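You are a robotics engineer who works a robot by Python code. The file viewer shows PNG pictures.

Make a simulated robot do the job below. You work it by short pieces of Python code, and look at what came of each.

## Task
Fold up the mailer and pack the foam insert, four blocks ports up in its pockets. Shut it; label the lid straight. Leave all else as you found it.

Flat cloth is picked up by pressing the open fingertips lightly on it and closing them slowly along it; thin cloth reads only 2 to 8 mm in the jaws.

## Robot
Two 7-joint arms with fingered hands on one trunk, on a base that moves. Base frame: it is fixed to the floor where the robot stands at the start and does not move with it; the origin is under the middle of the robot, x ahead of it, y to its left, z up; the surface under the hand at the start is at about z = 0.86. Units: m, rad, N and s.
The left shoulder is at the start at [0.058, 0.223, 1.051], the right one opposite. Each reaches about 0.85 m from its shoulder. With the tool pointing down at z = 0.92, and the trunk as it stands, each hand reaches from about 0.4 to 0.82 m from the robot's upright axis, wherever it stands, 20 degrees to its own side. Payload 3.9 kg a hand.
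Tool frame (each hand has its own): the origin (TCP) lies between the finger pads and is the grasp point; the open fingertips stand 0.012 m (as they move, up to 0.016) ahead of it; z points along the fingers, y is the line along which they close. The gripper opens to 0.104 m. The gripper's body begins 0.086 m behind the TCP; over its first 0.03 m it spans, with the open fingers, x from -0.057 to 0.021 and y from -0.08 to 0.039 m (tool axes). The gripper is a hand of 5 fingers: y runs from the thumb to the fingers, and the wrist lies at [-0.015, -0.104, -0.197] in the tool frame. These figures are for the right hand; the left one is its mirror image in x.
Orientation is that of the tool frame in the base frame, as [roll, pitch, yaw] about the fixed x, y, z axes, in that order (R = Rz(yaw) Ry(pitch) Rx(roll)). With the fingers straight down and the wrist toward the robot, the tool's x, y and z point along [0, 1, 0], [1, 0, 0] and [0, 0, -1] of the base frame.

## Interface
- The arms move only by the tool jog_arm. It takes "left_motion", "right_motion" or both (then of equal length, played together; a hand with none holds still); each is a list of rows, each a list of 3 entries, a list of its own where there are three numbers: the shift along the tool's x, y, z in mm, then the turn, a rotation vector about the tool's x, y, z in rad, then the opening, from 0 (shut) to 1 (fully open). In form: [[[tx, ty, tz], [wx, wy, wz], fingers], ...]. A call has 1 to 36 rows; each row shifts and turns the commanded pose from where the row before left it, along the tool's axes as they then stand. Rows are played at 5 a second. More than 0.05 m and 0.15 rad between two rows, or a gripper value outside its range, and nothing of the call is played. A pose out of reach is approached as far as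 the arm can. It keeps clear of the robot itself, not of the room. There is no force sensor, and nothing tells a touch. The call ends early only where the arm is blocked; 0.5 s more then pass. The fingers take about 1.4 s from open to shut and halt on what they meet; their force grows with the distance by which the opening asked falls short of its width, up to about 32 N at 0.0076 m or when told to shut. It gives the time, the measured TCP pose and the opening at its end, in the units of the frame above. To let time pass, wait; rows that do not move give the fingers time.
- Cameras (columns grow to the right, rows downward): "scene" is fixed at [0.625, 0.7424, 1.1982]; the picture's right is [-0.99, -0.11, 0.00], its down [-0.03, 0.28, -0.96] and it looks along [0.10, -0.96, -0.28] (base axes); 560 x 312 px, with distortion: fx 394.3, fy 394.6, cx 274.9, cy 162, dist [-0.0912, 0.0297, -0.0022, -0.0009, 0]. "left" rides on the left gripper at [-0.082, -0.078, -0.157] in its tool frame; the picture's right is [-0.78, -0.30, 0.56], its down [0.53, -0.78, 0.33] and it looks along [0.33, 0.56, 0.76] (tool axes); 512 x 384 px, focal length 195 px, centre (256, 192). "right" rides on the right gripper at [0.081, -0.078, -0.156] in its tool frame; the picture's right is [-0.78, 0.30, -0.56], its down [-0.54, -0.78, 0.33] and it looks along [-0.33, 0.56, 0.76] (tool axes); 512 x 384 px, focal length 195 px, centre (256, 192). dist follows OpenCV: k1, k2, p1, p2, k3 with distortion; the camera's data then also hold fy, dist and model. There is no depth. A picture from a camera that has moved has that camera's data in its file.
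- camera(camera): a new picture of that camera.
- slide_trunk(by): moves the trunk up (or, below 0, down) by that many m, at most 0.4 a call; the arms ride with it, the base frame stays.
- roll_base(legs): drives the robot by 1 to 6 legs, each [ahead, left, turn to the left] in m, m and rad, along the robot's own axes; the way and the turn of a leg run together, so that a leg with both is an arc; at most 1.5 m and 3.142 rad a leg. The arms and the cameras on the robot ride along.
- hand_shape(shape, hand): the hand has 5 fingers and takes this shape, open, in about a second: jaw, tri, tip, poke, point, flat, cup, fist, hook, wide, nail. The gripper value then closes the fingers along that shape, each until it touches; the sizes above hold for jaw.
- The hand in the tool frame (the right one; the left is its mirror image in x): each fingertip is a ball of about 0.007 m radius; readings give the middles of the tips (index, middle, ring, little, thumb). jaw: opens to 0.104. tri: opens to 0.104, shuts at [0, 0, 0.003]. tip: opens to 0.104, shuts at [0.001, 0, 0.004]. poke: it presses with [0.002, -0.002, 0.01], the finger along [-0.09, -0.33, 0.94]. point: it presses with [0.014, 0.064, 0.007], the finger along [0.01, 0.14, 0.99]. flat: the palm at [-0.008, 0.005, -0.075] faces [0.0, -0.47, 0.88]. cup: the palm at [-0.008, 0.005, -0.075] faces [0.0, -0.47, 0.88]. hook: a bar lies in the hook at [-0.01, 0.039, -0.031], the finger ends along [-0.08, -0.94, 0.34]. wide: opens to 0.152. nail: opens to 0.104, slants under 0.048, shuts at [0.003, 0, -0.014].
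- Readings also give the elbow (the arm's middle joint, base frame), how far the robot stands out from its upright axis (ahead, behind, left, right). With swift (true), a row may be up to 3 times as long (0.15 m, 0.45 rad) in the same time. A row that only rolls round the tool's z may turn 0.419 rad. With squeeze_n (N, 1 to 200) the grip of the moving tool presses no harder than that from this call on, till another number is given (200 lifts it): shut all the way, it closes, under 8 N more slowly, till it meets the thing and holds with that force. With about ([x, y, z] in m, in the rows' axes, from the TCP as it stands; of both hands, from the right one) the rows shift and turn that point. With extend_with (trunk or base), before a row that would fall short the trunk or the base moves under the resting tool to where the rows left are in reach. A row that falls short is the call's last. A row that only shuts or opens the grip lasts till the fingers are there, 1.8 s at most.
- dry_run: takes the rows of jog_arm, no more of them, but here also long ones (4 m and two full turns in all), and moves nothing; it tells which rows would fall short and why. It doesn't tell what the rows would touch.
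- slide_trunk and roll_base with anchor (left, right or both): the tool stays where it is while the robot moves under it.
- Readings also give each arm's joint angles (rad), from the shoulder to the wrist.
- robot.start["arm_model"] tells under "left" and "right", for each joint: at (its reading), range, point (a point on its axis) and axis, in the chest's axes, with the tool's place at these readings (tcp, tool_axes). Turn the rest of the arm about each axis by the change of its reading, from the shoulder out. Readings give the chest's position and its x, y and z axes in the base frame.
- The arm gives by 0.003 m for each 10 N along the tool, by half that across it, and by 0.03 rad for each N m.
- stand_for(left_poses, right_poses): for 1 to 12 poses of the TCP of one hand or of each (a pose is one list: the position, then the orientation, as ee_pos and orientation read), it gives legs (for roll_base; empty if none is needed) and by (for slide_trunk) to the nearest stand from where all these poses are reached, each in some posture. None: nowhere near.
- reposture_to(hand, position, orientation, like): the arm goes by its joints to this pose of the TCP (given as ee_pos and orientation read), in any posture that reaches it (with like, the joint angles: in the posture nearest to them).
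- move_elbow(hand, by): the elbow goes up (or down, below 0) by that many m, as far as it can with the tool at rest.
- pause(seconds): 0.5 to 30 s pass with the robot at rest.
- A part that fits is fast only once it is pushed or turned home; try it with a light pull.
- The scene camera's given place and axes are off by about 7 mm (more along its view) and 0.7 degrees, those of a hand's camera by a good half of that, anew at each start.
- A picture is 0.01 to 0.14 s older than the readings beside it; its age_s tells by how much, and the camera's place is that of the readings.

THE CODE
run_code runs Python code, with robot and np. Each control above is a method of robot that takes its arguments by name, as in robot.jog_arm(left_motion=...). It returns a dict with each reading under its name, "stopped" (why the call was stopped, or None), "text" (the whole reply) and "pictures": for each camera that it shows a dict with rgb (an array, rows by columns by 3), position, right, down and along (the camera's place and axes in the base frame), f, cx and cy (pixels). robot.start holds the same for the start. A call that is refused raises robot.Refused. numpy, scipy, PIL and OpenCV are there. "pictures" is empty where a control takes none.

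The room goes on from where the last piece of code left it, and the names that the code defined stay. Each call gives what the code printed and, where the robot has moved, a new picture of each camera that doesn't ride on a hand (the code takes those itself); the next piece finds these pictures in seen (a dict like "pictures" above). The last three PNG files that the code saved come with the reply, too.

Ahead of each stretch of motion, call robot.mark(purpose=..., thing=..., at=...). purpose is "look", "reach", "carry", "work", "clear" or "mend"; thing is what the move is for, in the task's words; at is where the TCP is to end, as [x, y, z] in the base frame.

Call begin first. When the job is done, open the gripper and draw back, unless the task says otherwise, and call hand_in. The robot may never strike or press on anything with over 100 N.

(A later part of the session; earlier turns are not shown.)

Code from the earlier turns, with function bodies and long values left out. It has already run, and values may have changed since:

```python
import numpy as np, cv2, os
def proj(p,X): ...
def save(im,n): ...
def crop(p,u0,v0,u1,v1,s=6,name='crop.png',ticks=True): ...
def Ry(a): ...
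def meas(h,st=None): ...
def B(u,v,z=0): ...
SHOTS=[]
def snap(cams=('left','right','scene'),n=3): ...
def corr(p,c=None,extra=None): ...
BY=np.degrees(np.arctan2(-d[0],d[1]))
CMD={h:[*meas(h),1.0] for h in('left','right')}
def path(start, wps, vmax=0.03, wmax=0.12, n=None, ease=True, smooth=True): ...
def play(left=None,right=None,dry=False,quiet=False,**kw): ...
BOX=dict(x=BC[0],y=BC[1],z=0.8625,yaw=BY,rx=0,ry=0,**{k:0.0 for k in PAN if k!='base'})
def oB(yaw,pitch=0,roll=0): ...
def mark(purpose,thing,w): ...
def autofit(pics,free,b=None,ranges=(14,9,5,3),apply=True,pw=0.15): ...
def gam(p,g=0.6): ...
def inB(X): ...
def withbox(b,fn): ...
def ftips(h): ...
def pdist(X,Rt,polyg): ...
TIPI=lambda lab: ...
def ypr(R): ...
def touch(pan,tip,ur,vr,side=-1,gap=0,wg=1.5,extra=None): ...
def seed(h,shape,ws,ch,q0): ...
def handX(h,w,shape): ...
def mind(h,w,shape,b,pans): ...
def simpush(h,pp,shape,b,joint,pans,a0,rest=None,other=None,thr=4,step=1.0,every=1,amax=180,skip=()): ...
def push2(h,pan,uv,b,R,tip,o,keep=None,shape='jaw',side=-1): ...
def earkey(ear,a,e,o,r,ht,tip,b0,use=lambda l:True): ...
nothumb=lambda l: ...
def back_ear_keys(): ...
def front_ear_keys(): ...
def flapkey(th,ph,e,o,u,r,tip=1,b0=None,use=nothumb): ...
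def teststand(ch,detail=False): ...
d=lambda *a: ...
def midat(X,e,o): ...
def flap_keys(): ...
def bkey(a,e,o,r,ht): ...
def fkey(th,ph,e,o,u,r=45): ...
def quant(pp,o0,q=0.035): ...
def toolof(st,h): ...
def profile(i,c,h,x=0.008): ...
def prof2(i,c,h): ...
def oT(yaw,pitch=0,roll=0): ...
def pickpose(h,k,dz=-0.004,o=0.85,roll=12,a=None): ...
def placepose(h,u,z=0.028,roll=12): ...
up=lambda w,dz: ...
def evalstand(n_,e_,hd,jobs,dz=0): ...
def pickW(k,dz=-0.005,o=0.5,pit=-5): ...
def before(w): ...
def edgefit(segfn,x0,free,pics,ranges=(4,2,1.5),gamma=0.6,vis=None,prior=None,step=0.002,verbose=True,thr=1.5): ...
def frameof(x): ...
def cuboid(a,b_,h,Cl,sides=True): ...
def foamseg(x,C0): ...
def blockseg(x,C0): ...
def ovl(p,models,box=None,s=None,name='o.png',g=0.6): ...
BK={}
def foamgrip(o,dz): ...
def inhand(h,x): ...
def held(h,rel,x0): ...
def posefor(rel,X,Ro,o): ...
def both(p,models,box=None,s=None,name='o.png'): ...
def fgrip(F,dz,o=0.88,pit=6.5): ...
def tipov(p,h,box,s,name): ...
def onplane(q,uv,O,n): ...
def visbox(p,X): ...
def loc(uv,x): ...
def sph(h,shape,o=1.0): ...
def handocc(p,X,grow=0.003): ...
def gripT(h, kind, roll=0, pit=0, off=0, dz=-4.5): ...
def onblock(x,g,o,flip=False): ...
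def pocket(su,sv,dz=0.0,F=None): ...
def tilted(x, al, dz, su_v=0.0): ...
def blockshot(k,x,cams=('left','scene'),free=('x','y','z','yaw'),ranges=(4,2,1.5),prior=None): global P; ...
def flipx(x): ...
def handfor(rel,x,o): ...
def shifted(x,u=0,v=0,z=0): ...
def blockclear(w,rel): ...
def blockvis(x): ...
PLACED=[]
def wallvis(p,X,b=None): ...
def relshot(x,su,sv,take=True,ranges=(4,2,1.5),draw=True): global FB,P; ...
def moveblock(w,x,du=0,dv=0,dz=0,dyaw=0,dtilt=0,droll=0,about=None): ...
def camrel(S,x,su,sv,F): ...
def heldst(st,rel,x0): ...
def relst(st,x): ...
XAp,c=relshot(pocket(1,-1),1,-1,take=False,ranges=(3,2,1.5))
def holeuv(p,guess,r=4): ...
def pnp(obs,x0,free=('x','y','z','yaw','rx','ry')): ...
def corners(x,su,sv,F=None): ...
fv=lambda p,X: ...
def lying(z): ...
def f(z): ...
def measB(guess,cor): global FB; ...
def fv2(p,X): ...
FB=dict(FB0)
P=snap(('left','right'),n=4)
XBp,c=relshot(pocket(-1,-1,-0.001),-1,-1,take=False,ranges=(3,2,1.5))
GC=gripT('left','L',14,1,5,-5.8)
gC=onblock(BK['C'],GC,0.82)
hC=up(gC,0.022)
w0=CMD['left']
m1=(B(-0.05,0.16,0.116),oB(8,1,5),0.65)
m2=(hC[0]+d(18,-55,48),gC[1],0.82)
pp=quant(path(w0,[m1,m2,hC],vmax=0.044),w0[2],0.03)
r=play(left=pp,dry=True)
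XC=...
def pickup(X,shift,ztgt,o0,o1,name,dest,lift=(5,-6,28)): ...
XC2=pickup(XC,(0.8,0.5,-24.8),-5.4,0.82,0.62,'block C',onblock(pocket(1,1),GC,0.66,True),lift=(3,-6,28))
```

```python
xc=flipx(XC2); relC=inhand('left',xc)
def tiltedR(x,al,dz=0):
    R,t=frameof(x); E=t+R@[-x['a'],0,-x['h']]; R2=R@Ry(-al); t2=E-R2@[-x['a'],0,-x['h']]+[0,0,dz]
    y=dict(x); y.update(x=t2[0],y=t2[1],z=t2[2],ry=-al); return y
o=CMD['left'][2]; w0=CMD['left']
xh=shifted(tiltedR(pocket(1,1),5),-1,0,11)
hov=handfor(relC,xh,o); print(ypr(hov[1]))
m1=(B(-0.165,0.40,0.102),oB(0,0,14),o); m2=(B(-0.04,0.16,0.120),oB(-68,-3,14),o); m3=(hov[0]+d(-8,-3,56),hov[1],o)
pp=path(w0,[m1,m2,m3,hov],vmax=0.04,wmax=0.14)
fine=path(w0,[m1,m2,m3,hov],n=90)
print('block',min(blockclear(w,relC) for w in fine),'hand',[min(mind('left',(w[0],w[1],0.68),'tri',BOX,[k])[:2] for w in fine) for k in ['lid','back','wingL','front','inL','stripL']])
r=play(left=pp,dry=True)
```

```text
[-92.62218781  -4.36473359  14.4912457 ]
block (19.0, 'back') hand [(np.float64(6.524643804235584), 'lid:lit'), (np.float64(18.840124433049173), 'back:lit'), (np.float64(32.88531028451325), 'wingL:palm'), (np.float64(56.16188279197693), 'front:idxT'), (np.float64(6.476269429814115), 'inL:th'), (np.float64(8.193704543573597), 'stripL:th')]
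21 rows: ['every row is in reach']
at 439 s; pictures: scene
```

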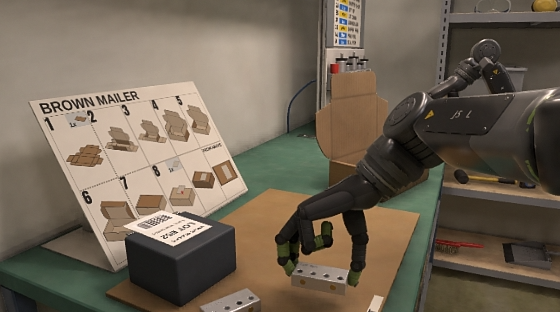

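```python
play(left=pp)
def relshot(x,su,sv,take=True,ranges=(4,2,1.5),draw=True,pri={'rx':0.5,'ry':0.5,'z':0.3}):
    global P,FB
    if take: P=snap(('left','right'),n=4)
    pics=[P['left'],P['right']]
    x=edgefit(blockseg,x,['x','y','z','yaw','rx','ry'],pics,ranges=ranges,gamma=1,vis=wallvis,prior=pri)
    fv=lambda p,X: np.all([wallvis(p,X)]+[blockvis(b)(p,X) for b in PLACED+[x]],0)
    FB['z']=0.8838
    FB=edgefit(foamseg,FB,['x','y','yaw'],pics,ranges=(3,2,1.5),vis=fv,prior={'x':0.3,'y':0.3})
    c=corners(x,su,sv); print('bottom corners in pocket (u,v,z)',c.round(1).tolist(),'centre',c.mean(0).round(1),'dyaw',round((x['yaw']-FB['yaw'])%180-90,1),'| foam in box',inB(frameof(FB)[1]).round(1),round(FB['yaw']-BY,1))
    for p in pics:
        try:
            x1=edgefit(blockseg,x,['x','y','yaw'],[p],ranges=(1.5,),gamma=1,vis=wallvis,verbose=False,prior={'x':0.3,'y':0.3}); F1_=edgefit(foamseg,FB,['x','y','yaw'],[p],ranges=(1.5,),vis=fv,verbose=False,prior={'x':0.3,'y':0.3})
            print(' ',p['cam'],'alone',corners(x1,su,sv,F1_).mean(0).round(1),round((x1['yaw']-F1_['yaw'])%180-90,1))
        except Exception as e: print(p['cam'],'no view')
    if draw:
        for p,nm in zip(pics,('l.png','r.png')):
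            uv=proj(corr(p),frameof(x)[1])[0]; m=75 if nm=='l.png' else 50
            ovl(p,[(blockseg,x),(foamseg,FB)],name=nm,box=(uv[0]-m,uv[1]-m,uv[0]+m,uv[1]+m))
    return x,c
XC3,c=relshot(held('left',relC,xc),1,1)
```

```text
left tcpB [32.6 52.2 43.9] err [-1.5  1.   1.5] rot [-0.1  0.3  0.1] open 0.0681 | idx [24.3 12.  34.8] thumb [34.  93.6 44.1] | tool [-0.0087, 0.0409, 0.0043] [-0.0004, -0.0413, 0.0027] elb [0.4566, 0.128, 1.1299]
{'x': 521.2, 'y': -253.8, 'z': 907.7, 'yaw': 50.4, 'rx': 1.5, 'ry': -4.3} n [116, 75] med 0.14
{'x': 467.6, 'y': -270.3, 'yaw': -39.3} n [412, 314] med 0.32
bottom corners in pocket (u,v,z) [[-19.2, 34.1, 9.0], [14.7, 34.0, 8.1], [-19.6, -37.1, 3.7], [14.4, -37.2, 2.8]] centre [-2.4 -1.6  5.9] dyaw -0.3 | foam in box [ 7.   5.6 21.3] -0.1
  left alone [-2.5 -2.4  5.9] -0.4
  right alone [-2.2 -0.2  5.9] 0.7
at 445 s; pictures: scene, l.png, r.png
```

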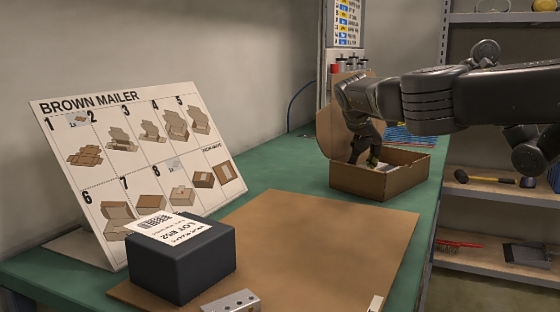

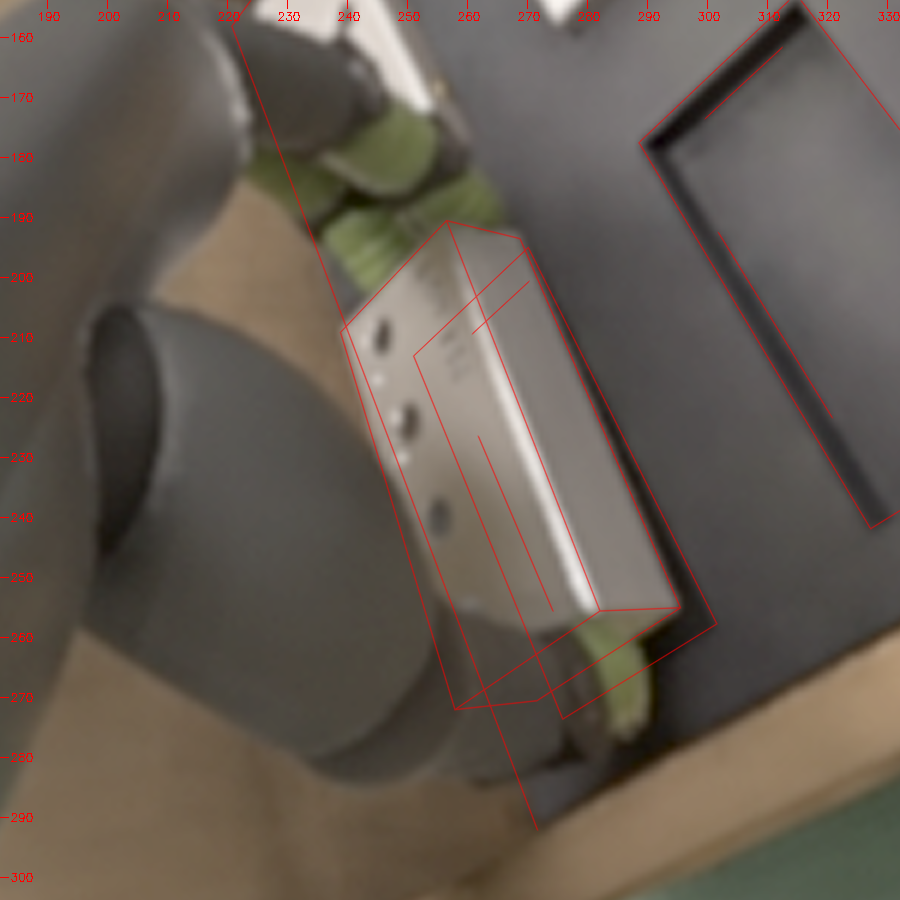

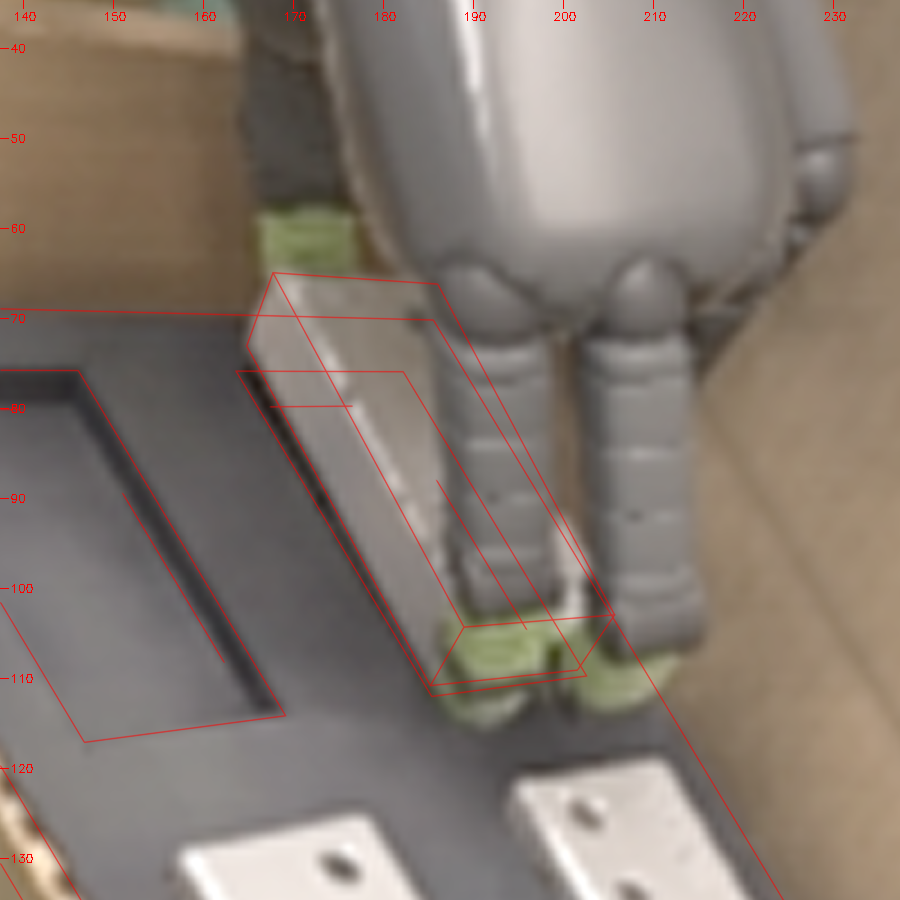

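```python
w0=CMD['left']; relC=inhand('left',XC3)
a=moveblock(w0,XC3,2.4,3.0,-1.5,0.2,0,-0.5)
play(left=[a,a])
XC4,c=relshot(held('left',relC,XC3),1,1,ranges=(3,2,1.5))
```

```text
left tcpB [35.4 54.5 41.2] err [-1.   0.3  0.3] rot [ 0.4  0.2 -0.1] open 0.0677 | idx [27.  14.4 31.8] thumb [35.7 95.6 41.4] | tool [-0.0087, 0.0409, 0.0043] [-0.0015, -0.041, 0.0026] elb [0.4541, 0.1298, 1.1246]
{'x': 525.7, 'y': -253.5, 'z': 906.9, 'yaw': 50.3, 'rx': 1.8, 'ry': -4.7} n [113, 75] med 0.22
{'x': 468.2, 'y': -271.6, 'yaw': -39.2} n [374, 354] med 0.65
bottom corners in pocket (u,v,z) [[-17.1, 37.9, 8.7], [16.9, 37.7, 7.6], [-17.7, -33.3, 2.8], [16.3, -33.5, 1.7]] centre [-0.4  2.2  5.2] dyaw -0.5 | foam in box [ 8.3  5.  21.3] 0.0
  left alone [-0.7  2.2  5.2] -0.4
  right alone [-0.4  1.7  5.2] 0.3
at 446 s; pictures: scene, l.png, r.png
```

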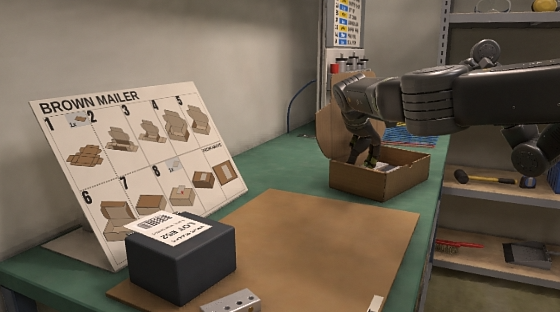

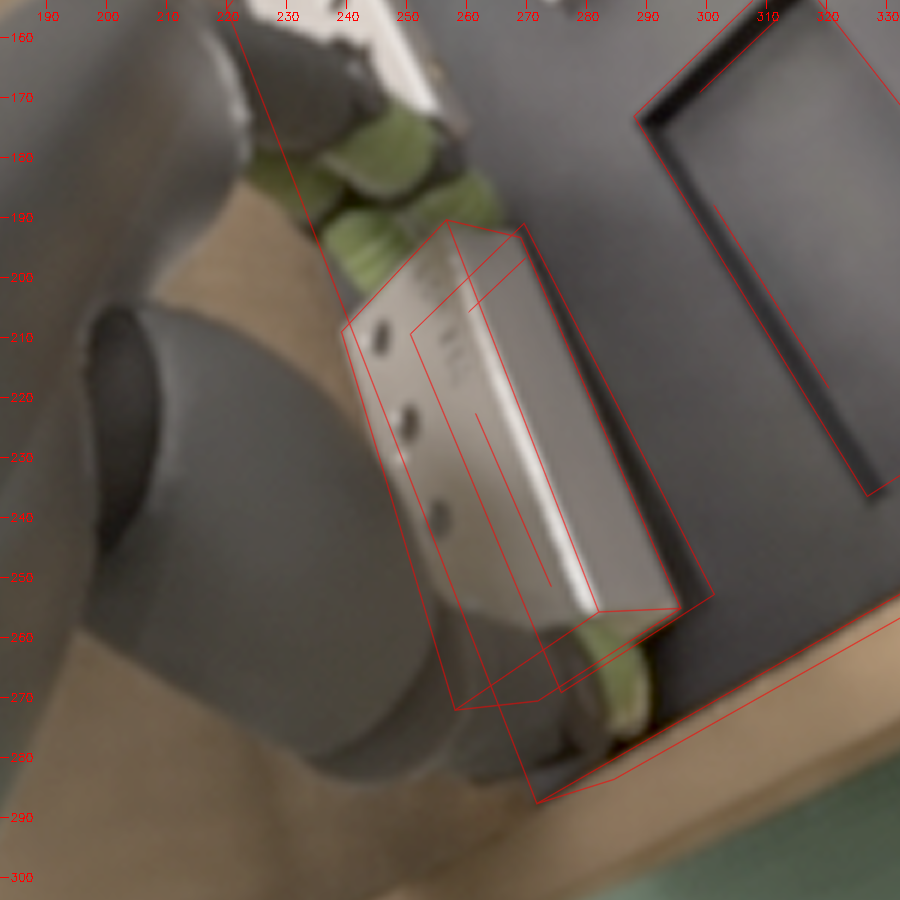

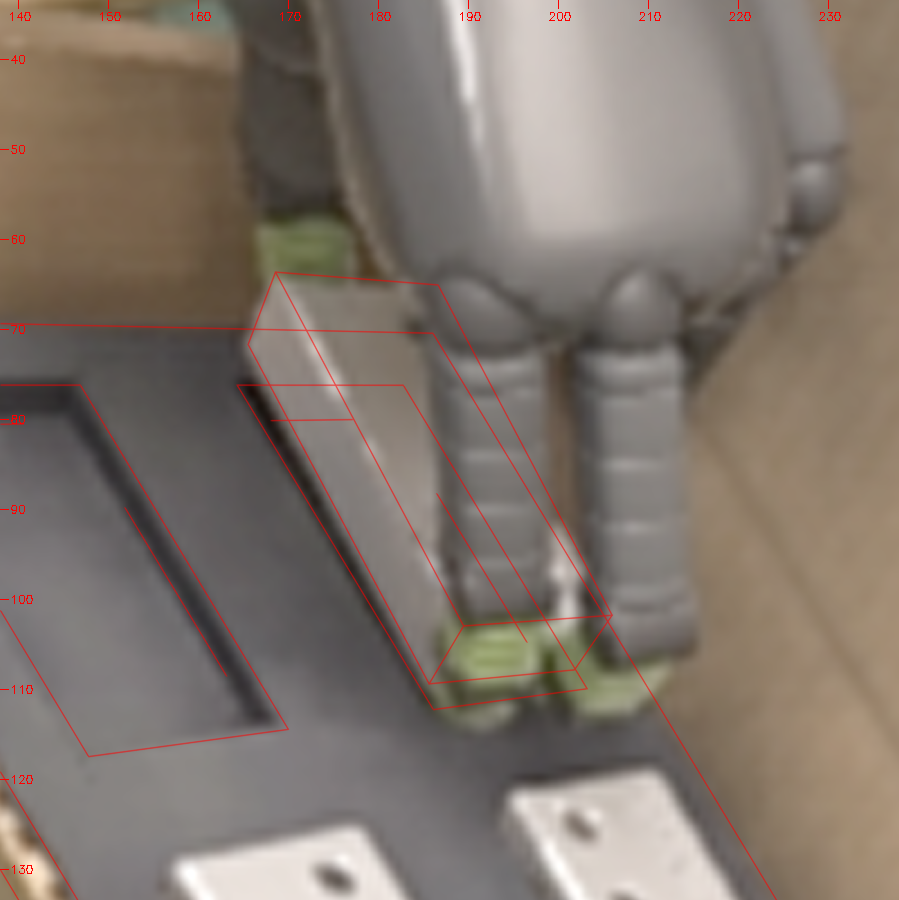

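```python
def relshot2(x,su,sv,S=None,ranges=(3,2,1.5),draw=True,pri={'rx':0.5,'ry':0.5,'z':0.2}):
    global P,FB
    if S is None: P=snap(('left','right'),n=4); S=P
    def fv(p,X):
        R,t=frameof(FB); L=(X-t)@R
        return np.all([wallvis(p,X)]+[blockvis(b)(p,X) for b in PLACED+[x]],0)&((L[:,1]<0.096)|(p['cam']=='right'))
    FB['z']=0.8838
    FB=edgefit(foamseg,FB,['x','y','yaw'],[S['right']],ranges=(2,1.5),vis=fv,prior={'x':0.3,'y':0.3})
    Fl=edgefit(foamseg,FB,['x','y','z','yaw'],[S['left']],ranges=(3,2,1.5),vis=fv,prior={'z':1.0,'yaw':1})
    pl=dict(S['left']); pl['position']=pl['position']+frameof(FB)[1]-frameof(Fl)[1]
    x=edgefit(blockseg,x,['x','y','z','yaw','rx','ry'],[pl,S['right']],ranges=ranges,gamma=1,vis=wallvis,prior=pri)
    F_=dict(FB,yaw=(FB['yaw']+Fl['yaw'])/2)
    c=corners(x,su,sv,F_); print('corners',c.round(1).tolist(),'centre',c.mean(0).round(1),'dyaw',round((x['yaw']-F_['yaw'])%180-90,1),'| foam in box',inB(frameof(FB)[1]).round(1),round(F_['yaw']-BY,1))
    if draw:
        for p,nm in zip((pl,S['right']),('l.png','r.png')):
            uv=proj(corr(p),frameof(x)[1])[0]; m=75 if nm=='l.png' else 50
            ovl(p,[(blockseg,x),(foamseg,FB)],name=nm,box=(uv[0]-m,uv[1]-m,uv[0]+m,uv[1]+m))
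    return x,c
_=relshot2(XC3,1,1,SHOTS[-2],draw=False)
XC4,c=relshot2(XC4,1,1,SHOTS[-1])
```

```text
{'x': 466.5, 'y': -270.8, 'yaw': -40.0} n [283] med 0.32
{'x': 468.2, 'y': -269.0, 'z': 884.9, 'yaw': -39.2} n [382] med 0.31
{'x': 519.1, 'y': -254.5, 'z': 908.1, 'yaw': 51.1, 'rx': 1.6, 'ry': -5.4} n [112, 77] med 0.24
corners [[-20.8, 33.4, 10.3], [13.2, 33.9, 9.3], [-19.9, -37.7, 3.5], [14.1, -37.1, 2.5]] centre [-3.4 -1.9  6.4] dyaw 0.7 | foam in box [ 6.5  4.5 21.3] -0.4
{'x': 466.6, 'y': -270.8, 'yaw': -40.1} n [290] med 0.34
{'x': 469.5, 'y': -269.5, 'z': 885.7, 'yaw': -39.1} n [396] med 0.3
{'x': 524.9, 'y': -252.8, 'z': 906.1, 'yaw': 47.4, 'rx': 9.0, 'ry': -0.3} n [117, 80] med 0.34
corners [[-17.2, 38.3, 7.4], [16.4, 36.5, 2.1], [-20.9, -33.0, 7.0], [12.6, -34.8, 1.7]] centre [-2.3  1.7  4.5] dyaw -3.0 | foam in box [ 6.6  4.5 21.3] -0.3
at 446 s; pictures: l.png, r.png
```

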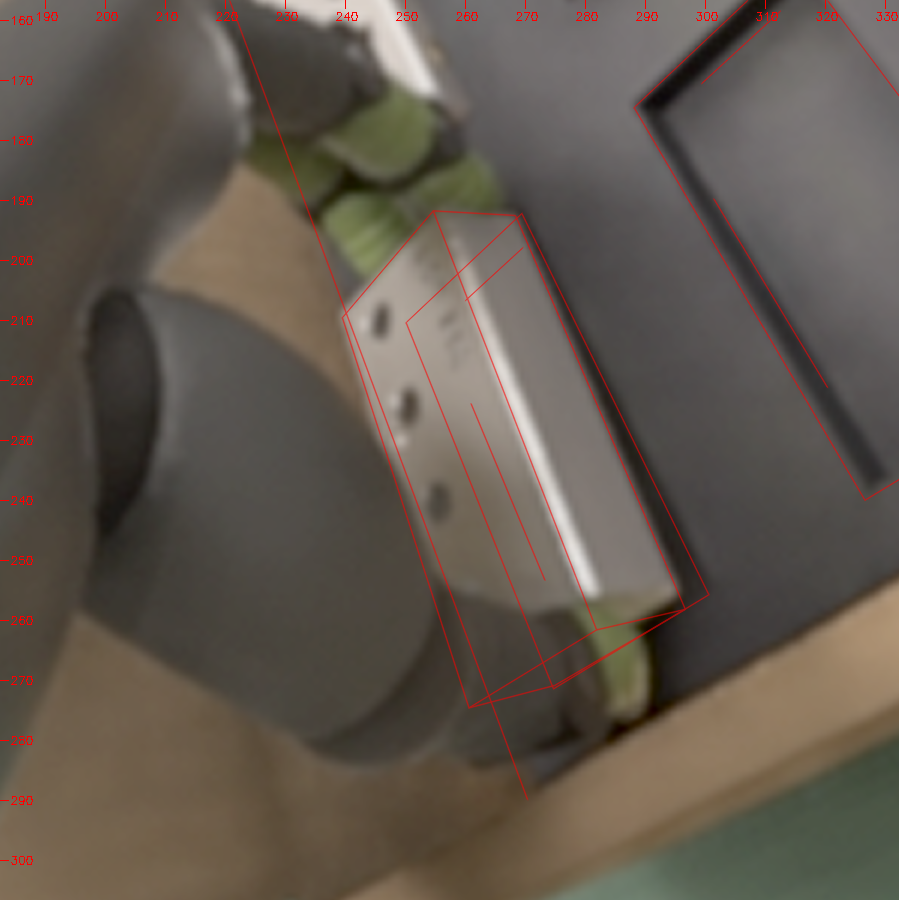

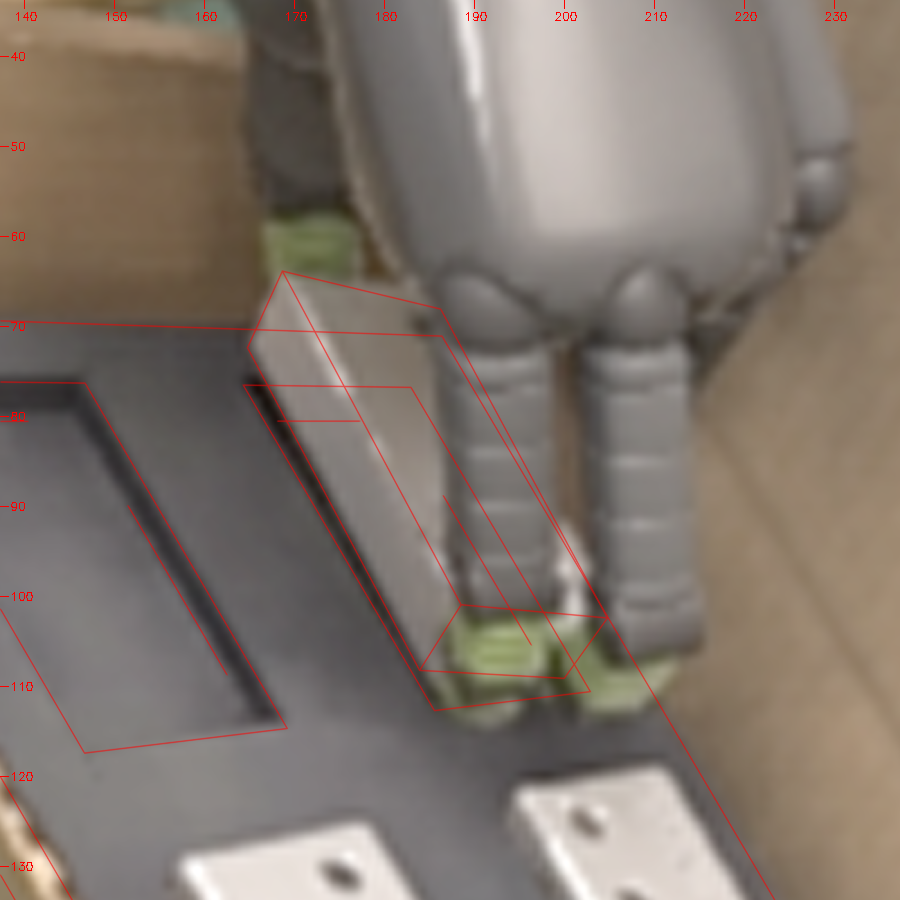

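```python
FB.update(x=0.4673,y=-0.2709,yaw=-39.3)
XC4=held('left',relC,XC3)
w0=CMD['left']
play(left=[(w0[0]+d(0.7,-0.3,-2.2),w0[1],w0[2]),(w0[0]+d(0.7,-0.8,-4.8),w0[1],w0[2])])
XC5,c=relshot(held('left',relC,XC3),1,1,ranges=(2,1.5),pri={'rx':1.5,'ry':1.5,'z':0.3})
x=heldst(P['left']['st'],relC,XC3); print(camrel(P,x,1,1,FB).round(1).tolist())
save(np.hstack([crop(gam(S['left'],0.65),240,180,315,280,8.5,None) for S in SHOTS[-2:]]),'l.png')
```

```text
left tcpB [35.9 53.4 40.2] err [-1.3  0.1  4.1] rot [ 0.1  0.4 -0. ] open 0.0669 | idx [27.6 13.3 30.9] thumb [38.3 94.7 40.1] | tool [-0.0087, 0.0409, 0.0043] [0.0006, -0.0412, 0.0033] elb [0.4506, 0.1265, 1.1254]
{'x': 525.6, 'y': -253.8, 'z': 903.4, 'yaw': 49.6, 'rx': 2.2, 'ry': -3.4} n [115, 74] med 0.15
{'x': 466.9, 'y': -270.4, 'yaw': -39.5} n [376, 294] med 0.34
bottom corners in pocket (u,v,z) [[-15.3, 37.5, 4.4], [18.7, 37.1, 3.1], [-16.4, -33.7, 0.2], [17.5, -34.2, -1.1]] centre [1.1 1.7 1.6] dyaw -0.9 | foam in box [ 6.6  5.1 21.3] -0.2
  left alone [1.1 0.2 1.6] -1.0
  right alone [1.2 2.7 1.6] 0.1
{'x': 468.5, 'y': -267.3, 'z': 885.6, 'yaw': -39.5, 'rx': -0.1, 'ry': -0.3} n [188] med 0.17
[[-14.9, 32.5, 3.5], [19.1, 32.6, 2.5], [-15.1, -38.6, -2.0], [18.9, -38.6, -3.0]]
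at 447 s; pictures: scene, r.png, l.png
```

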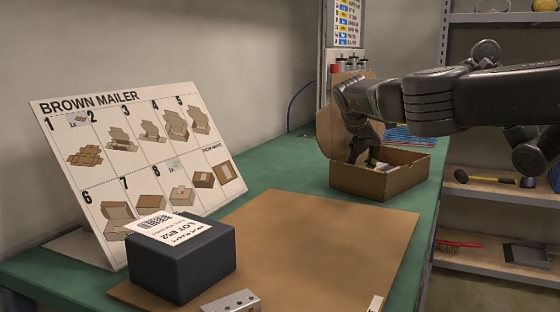

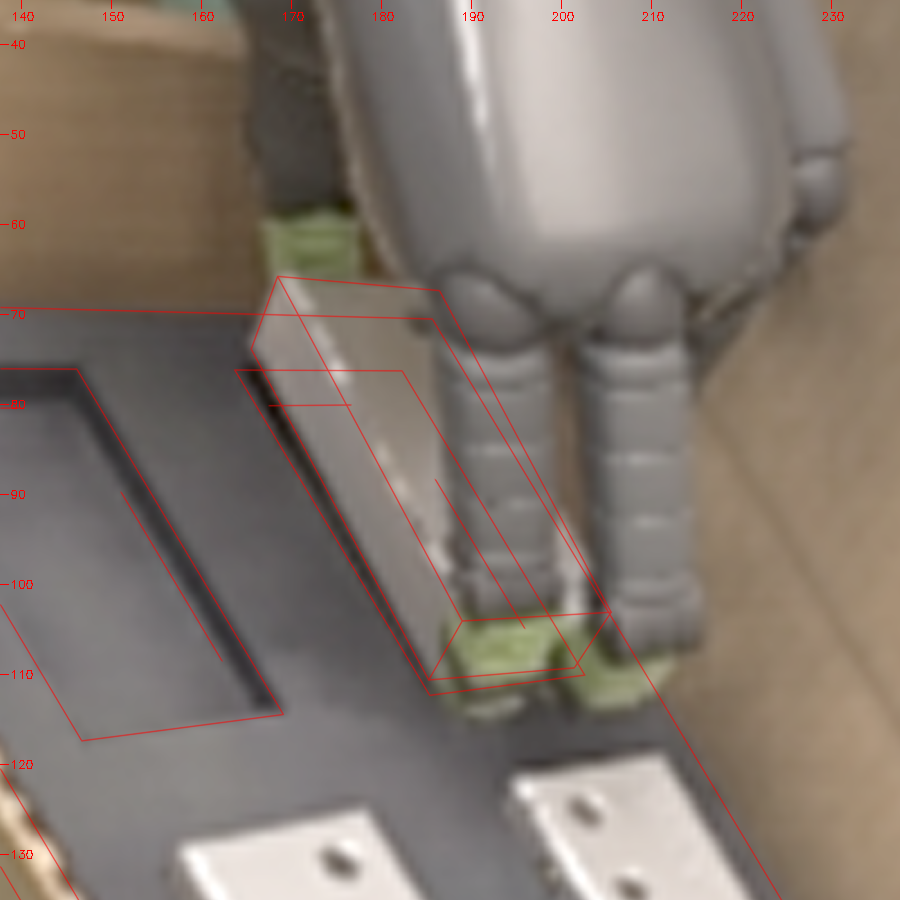

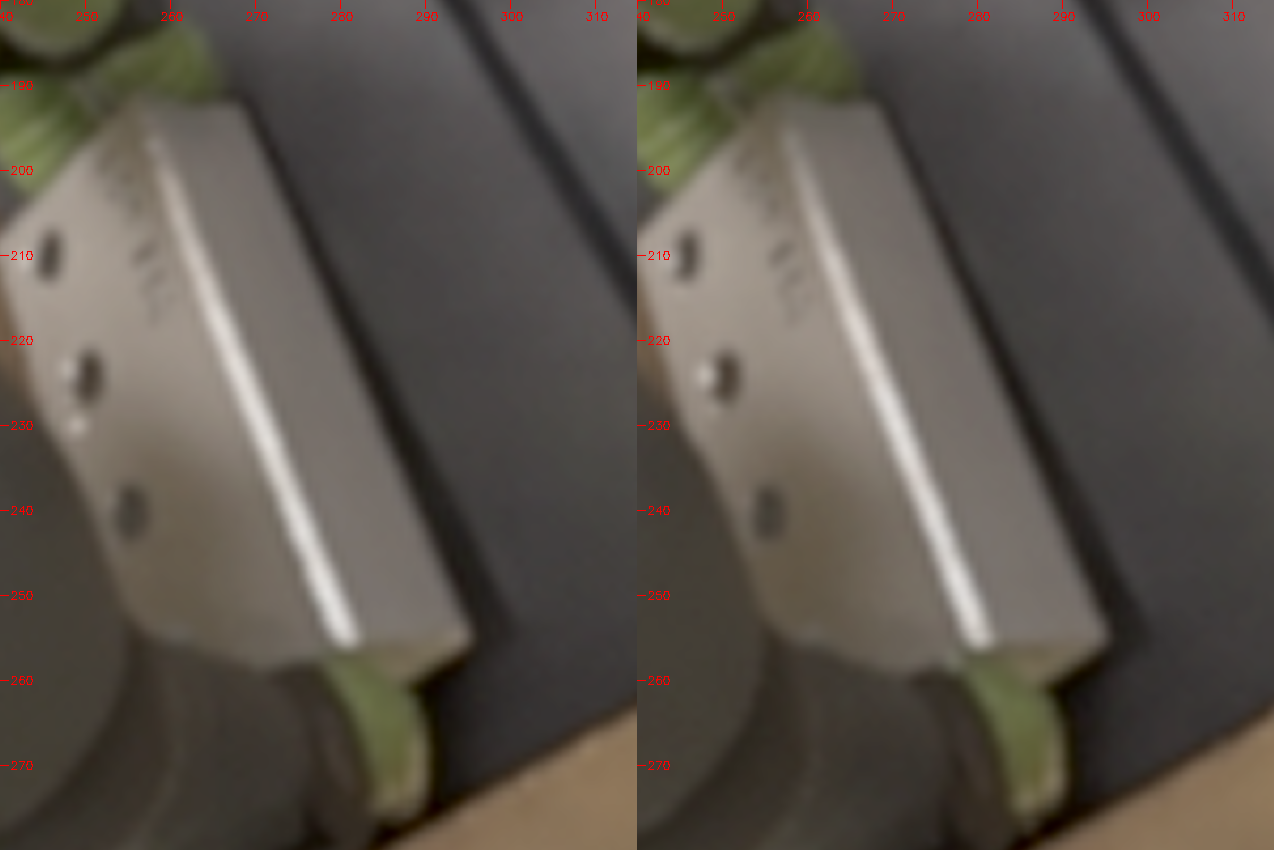

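```python
w0=CMD['left']
play(left=[(w0[0]+d(-0.5,-0.3,-1.2),w0[1],w0[2]),(w0[0]+d(-0.8,-0.6,-2.6),w0[1],w0[2])])
XC6,c=relshot(held('left',relC,XC3),1,1,ranges=(2,1.5),pri={'rx':1.5,'ry':1.5,'z':0.3})
save(np.hstack([crop(gam(S['left'],0.65),235,180,315,280,8,None) for S in SHOTS[-2:]]),'l.png')
save(np.hstack([crop(gam(S['right'],0.65),155,55,220,125,10,None) for S in SHOTS[-2:]]),'r.png')
```

```text
left tcpB [36.3 53.5 39.1] err [-0.   0.8  5.6] rot [-0.2  0.5 -0.1] open 0.066 | idx [28.3 14.5 30.5] thumb [38.1 95.7 39. ] | tool [-0.0083, 0.0397, 0.004] [-0.0001, -0.0421, 0.003] elb [0.4527, 0.1279, 1.1238]
{'x': 524.1, 'y': -254.6, 'z': 904.4, 'yaw': 50.5, 'rx': 2.9, 'ry': -3.4} n [114, 77] med 0.11
{'x': 467.0, 'y': -271.0, 'yaw': -39.5} n [418, 309] med 0.36
bottom corners in pocket (u,v,z) [[-17.3, 36.0, 5.6], [16.7, 36.1, 3.9], [-17.3, -35.3, 1.4], [16.7, -35.2, -0.3]] centre [-0.3  0.4  2.6] dyaw 0.0 | foam in box [ 7.1  4.7 21.3] -0.2
  left alone [-0.3  0.4  2.6] -0.1
  right alone [-0.4  0.9  2.6] 0.8
at 448 s; pictures: scene, l.png, r.png
```

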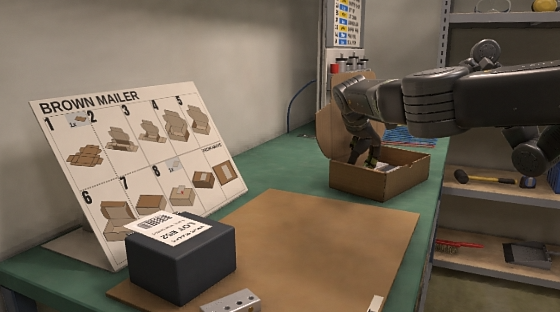

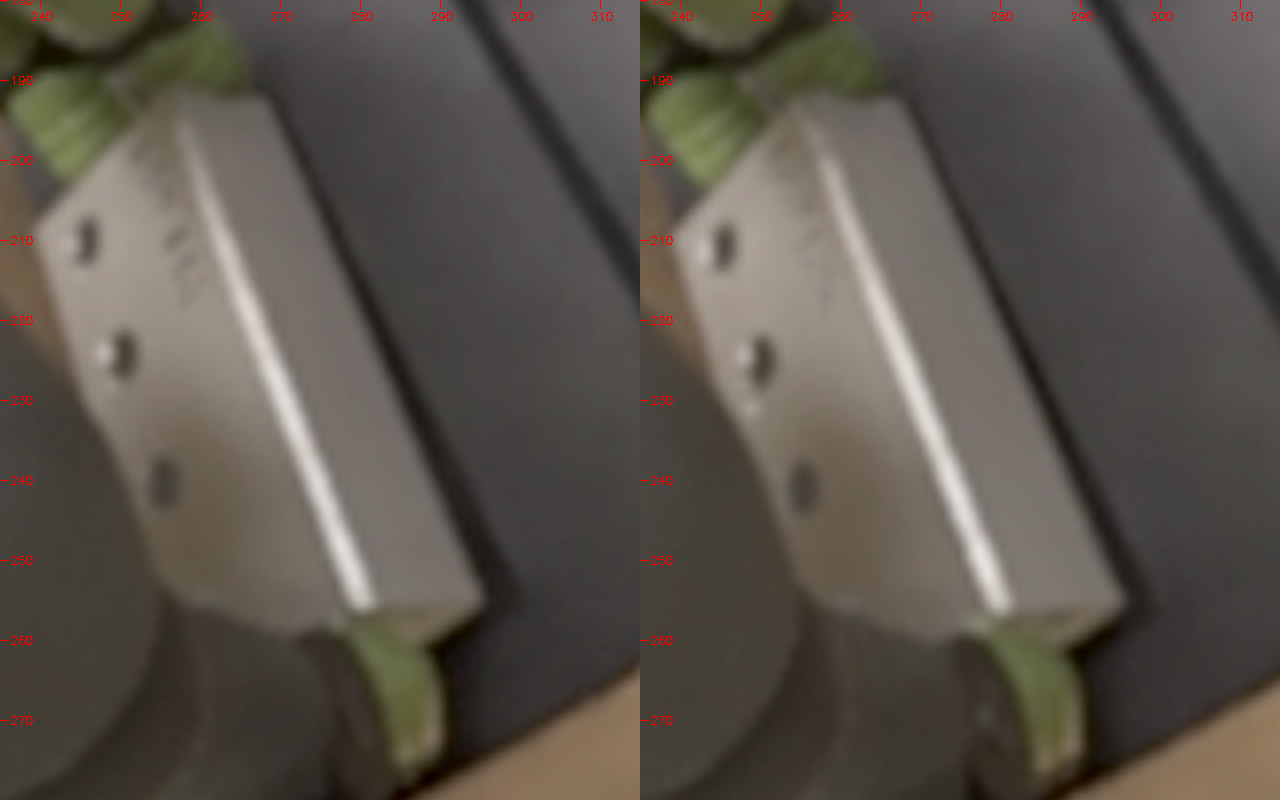

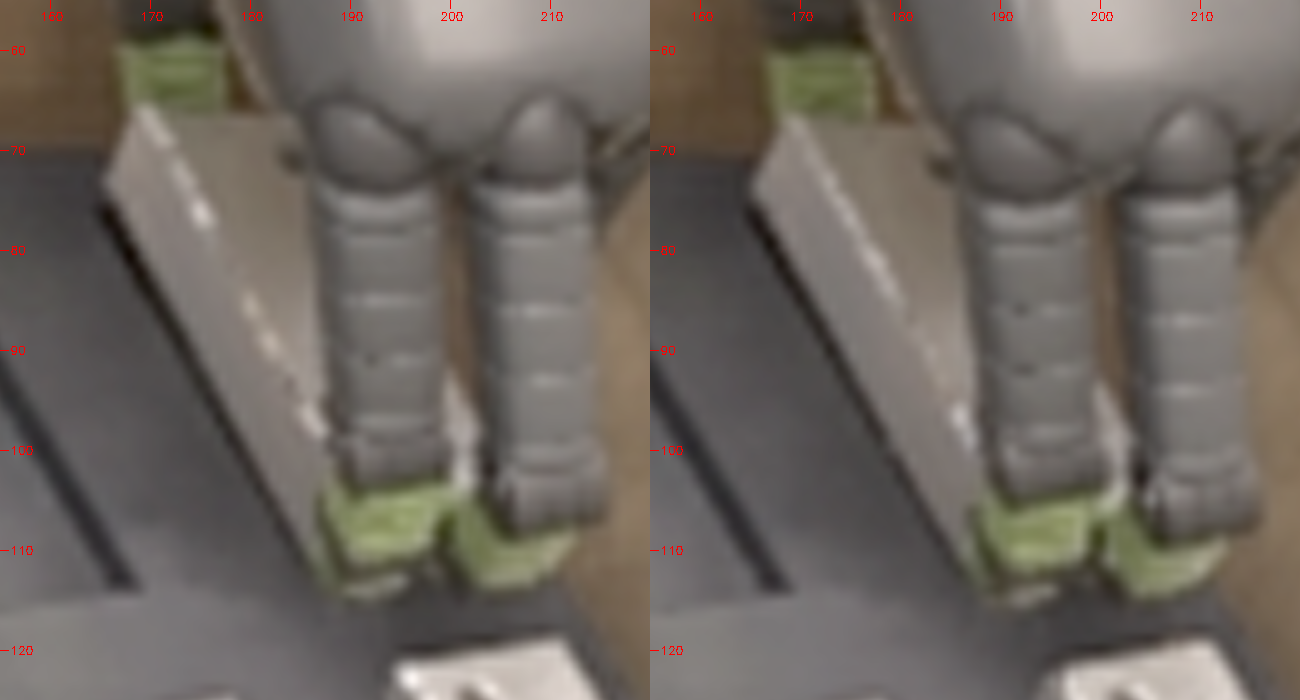

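```python
w0=CMD['left']; relC=inhand('left',XC6); O=ftips('left')[0]+(w0[0]-meas('left')[0])
pp=[moveblock(w0,XC6,0.2*s,0.3*s,1.2*s,0,5.2*s,0,about=O) for s in(0.33,0.67,1)]
print([round(float(mind('left',(w[0]+np.array([0,0,0.004]),w[1],0.68),'tri',BOX,['inL','stripL'])[0]),1) for w in pp])
play(left=pp)
XC7,c=relshot(held('left',relC,XC6),1,1,ranges=(2,1.5),pri={'rx':1.5,'ry':1.5,'z':0.3})
save(np.hstack([crop(gam(S['left'],0.65),235,180,315,280,8,None) for S in SHOTS[-2:]]),'l.png')
save(np.hstack([crop(gam(S['right'],0.65),155,55,220,125,10,None) for S in SHOTS[-2:]]),'r.png')
```

```text
[3.6, 2.7, 1.8]
left tcpB [36.3 53.6 34.6] err [-0.1 -0.1  3.5] rot [-0.2  0.3 -0. ] open 0.0655 | idx [28.  13.9 29.5] thumb [37.7 95.6 30.7] | tool [-0.0088, 0.0397, 0.0039] [-0.0001, -0.0421, 0.003] elb [0.458, 0.142, 1.1081]
{'x': 525.6, 'y': -253.5, 'z': 900.5, 'yaw': 50.1, 'rx': 0.4, 'ry': 1.7} n [111, 78] med 0.15
{'x': 467.0, 'y': -271.4, 'yaw': -39.4} n [361, 329] med 0.34
bottom corners in pocket (u,v,z) [[-15.8, 36.8, -2.3], [18.2, 36.5, -2.5], [-16.5, -34.5, -0.1], [17.5, -34.9, -0.3]] centre [ 0.9  1.  -1.3] dyaw -0.6 | foam in box [ 7.3  4.3 21.3] -0.1
  left alone [ 0.9 -0.1 -1.3] -0.7
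  right alone [ 0.8  1.4 -1.3] 0.5
at 449 s; pictures: scene, l.png, r.png
```

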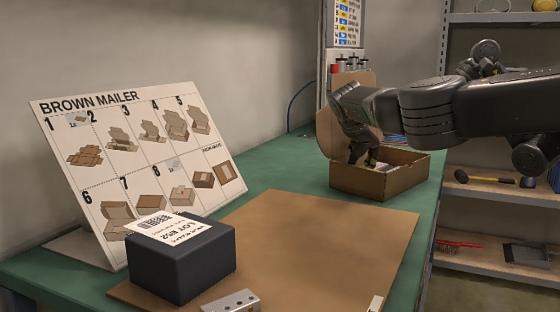

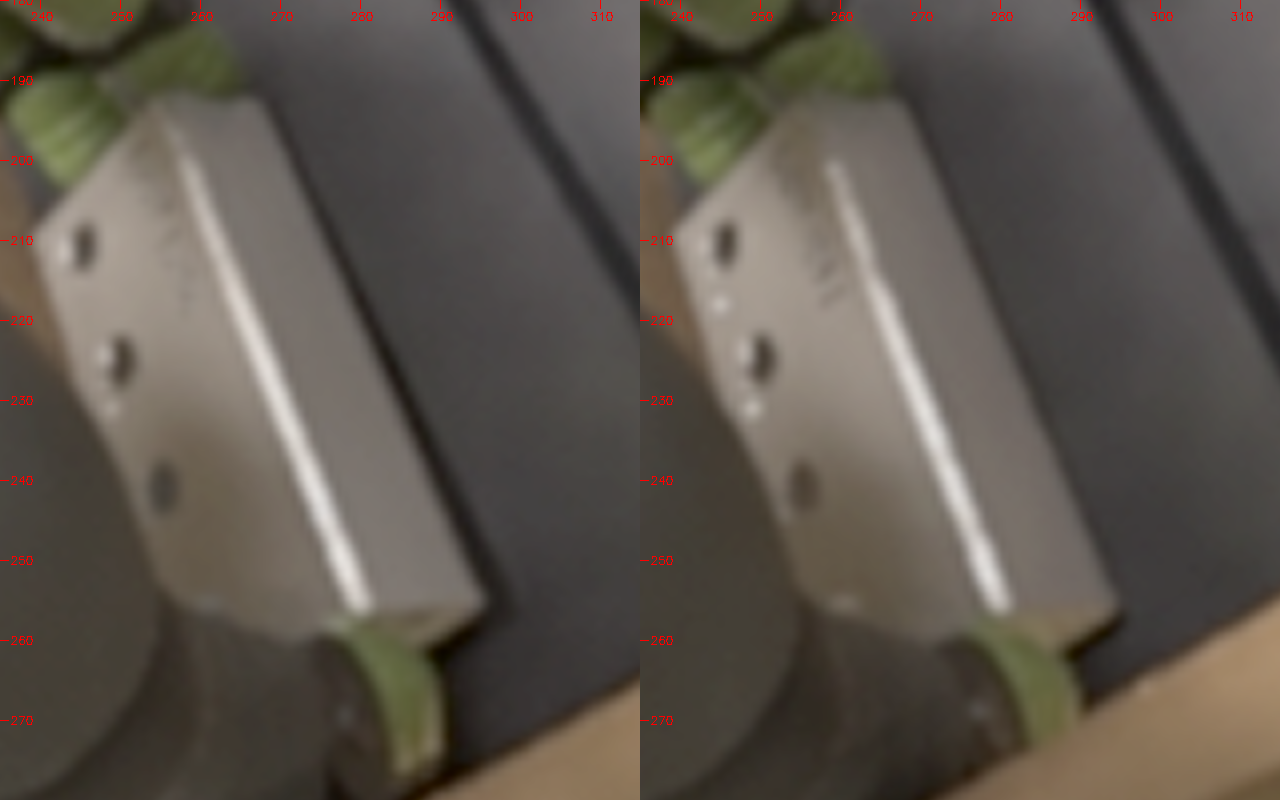

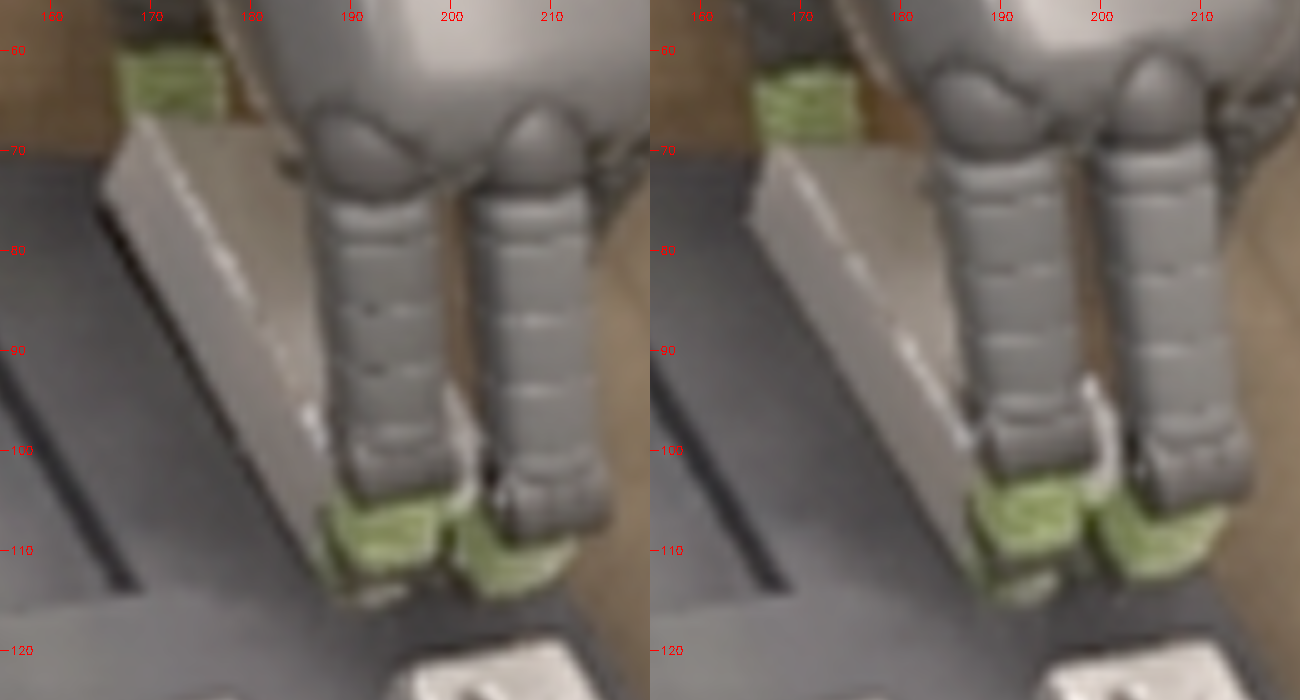

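```python
w0=CMD['left']
a=(w0[0]+d(0,-0.3,0.3),w0[1],0.68); b=(w0[0]+d(0,-1.5,0.5),w0[1],0.72); c=(w0[0]+d(0,-2.5,0.5),w0[1],0.755)
play(left=[a,b,c,c])
XC8,c_=relshot(pocket(1,1,-0.001),1,1,ranges=(3,2,1.5),pri={'rx':1,'ry':1,'z':0.3})
b_=autofit([P['right']],['x','y','yaw'],ranges=(3,2),apply=False); print(withbox(b_,lambda: inB(frameof(FB)[1]).round(1)))
save(np.hstack([crop(gam(S['left'],0.65),225,160,315,290,7,None) for S in SHOTS[-2:]]),'l.png')
```

```text
left tcpB [35.6 51.3 35.1] err [-0.8  0.   3.5] rot [-0.1  0.1  0.2] open 0.0798 | idx [27.9  3.2 30. ] thumb [37.2 99.3 31.1] | tool [-0.0083, 0.0481, 0.004] [0.0, -0.0481, 0.0032] elb [0.4584, 0.1391, 1.1094]
{'x': 522.0, 'y': -252.9, 'z': 894.1, 'yaw': 50.7, 'rx': -3.9, 'ry': -0.1} n [90, 25] med 0.22
{'x': 467.3, 'y': -271.1, 'yaw': -39.3} n [375, 298] med 0.37
bottom corners in pocket (u,v,z) [[-18.0, 34.9, -8.7], [15.9, 34.9, -6.4], [-17.9, -36.5, -8.8], [16.0, -36.5, -6.5]] centre [-1.  -0.8 -7.6] dyaw 0.1 | foam in box [ 7.3  4.8 21.3] -0.1
  left alone [-1.2 -1.9 -7.6] 0.1
  right alone [ 0.8  1.6 -7.6] 0.5
{'x': 0.4582, 'y': -0.2704, 'yaw': -39.2} n 123 med 0.31 centre n,e [ 0.522  -0.1029]
[ 7.5  5.3 21.3]
at 450 s; pictures: scene, r.png, l.png
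```

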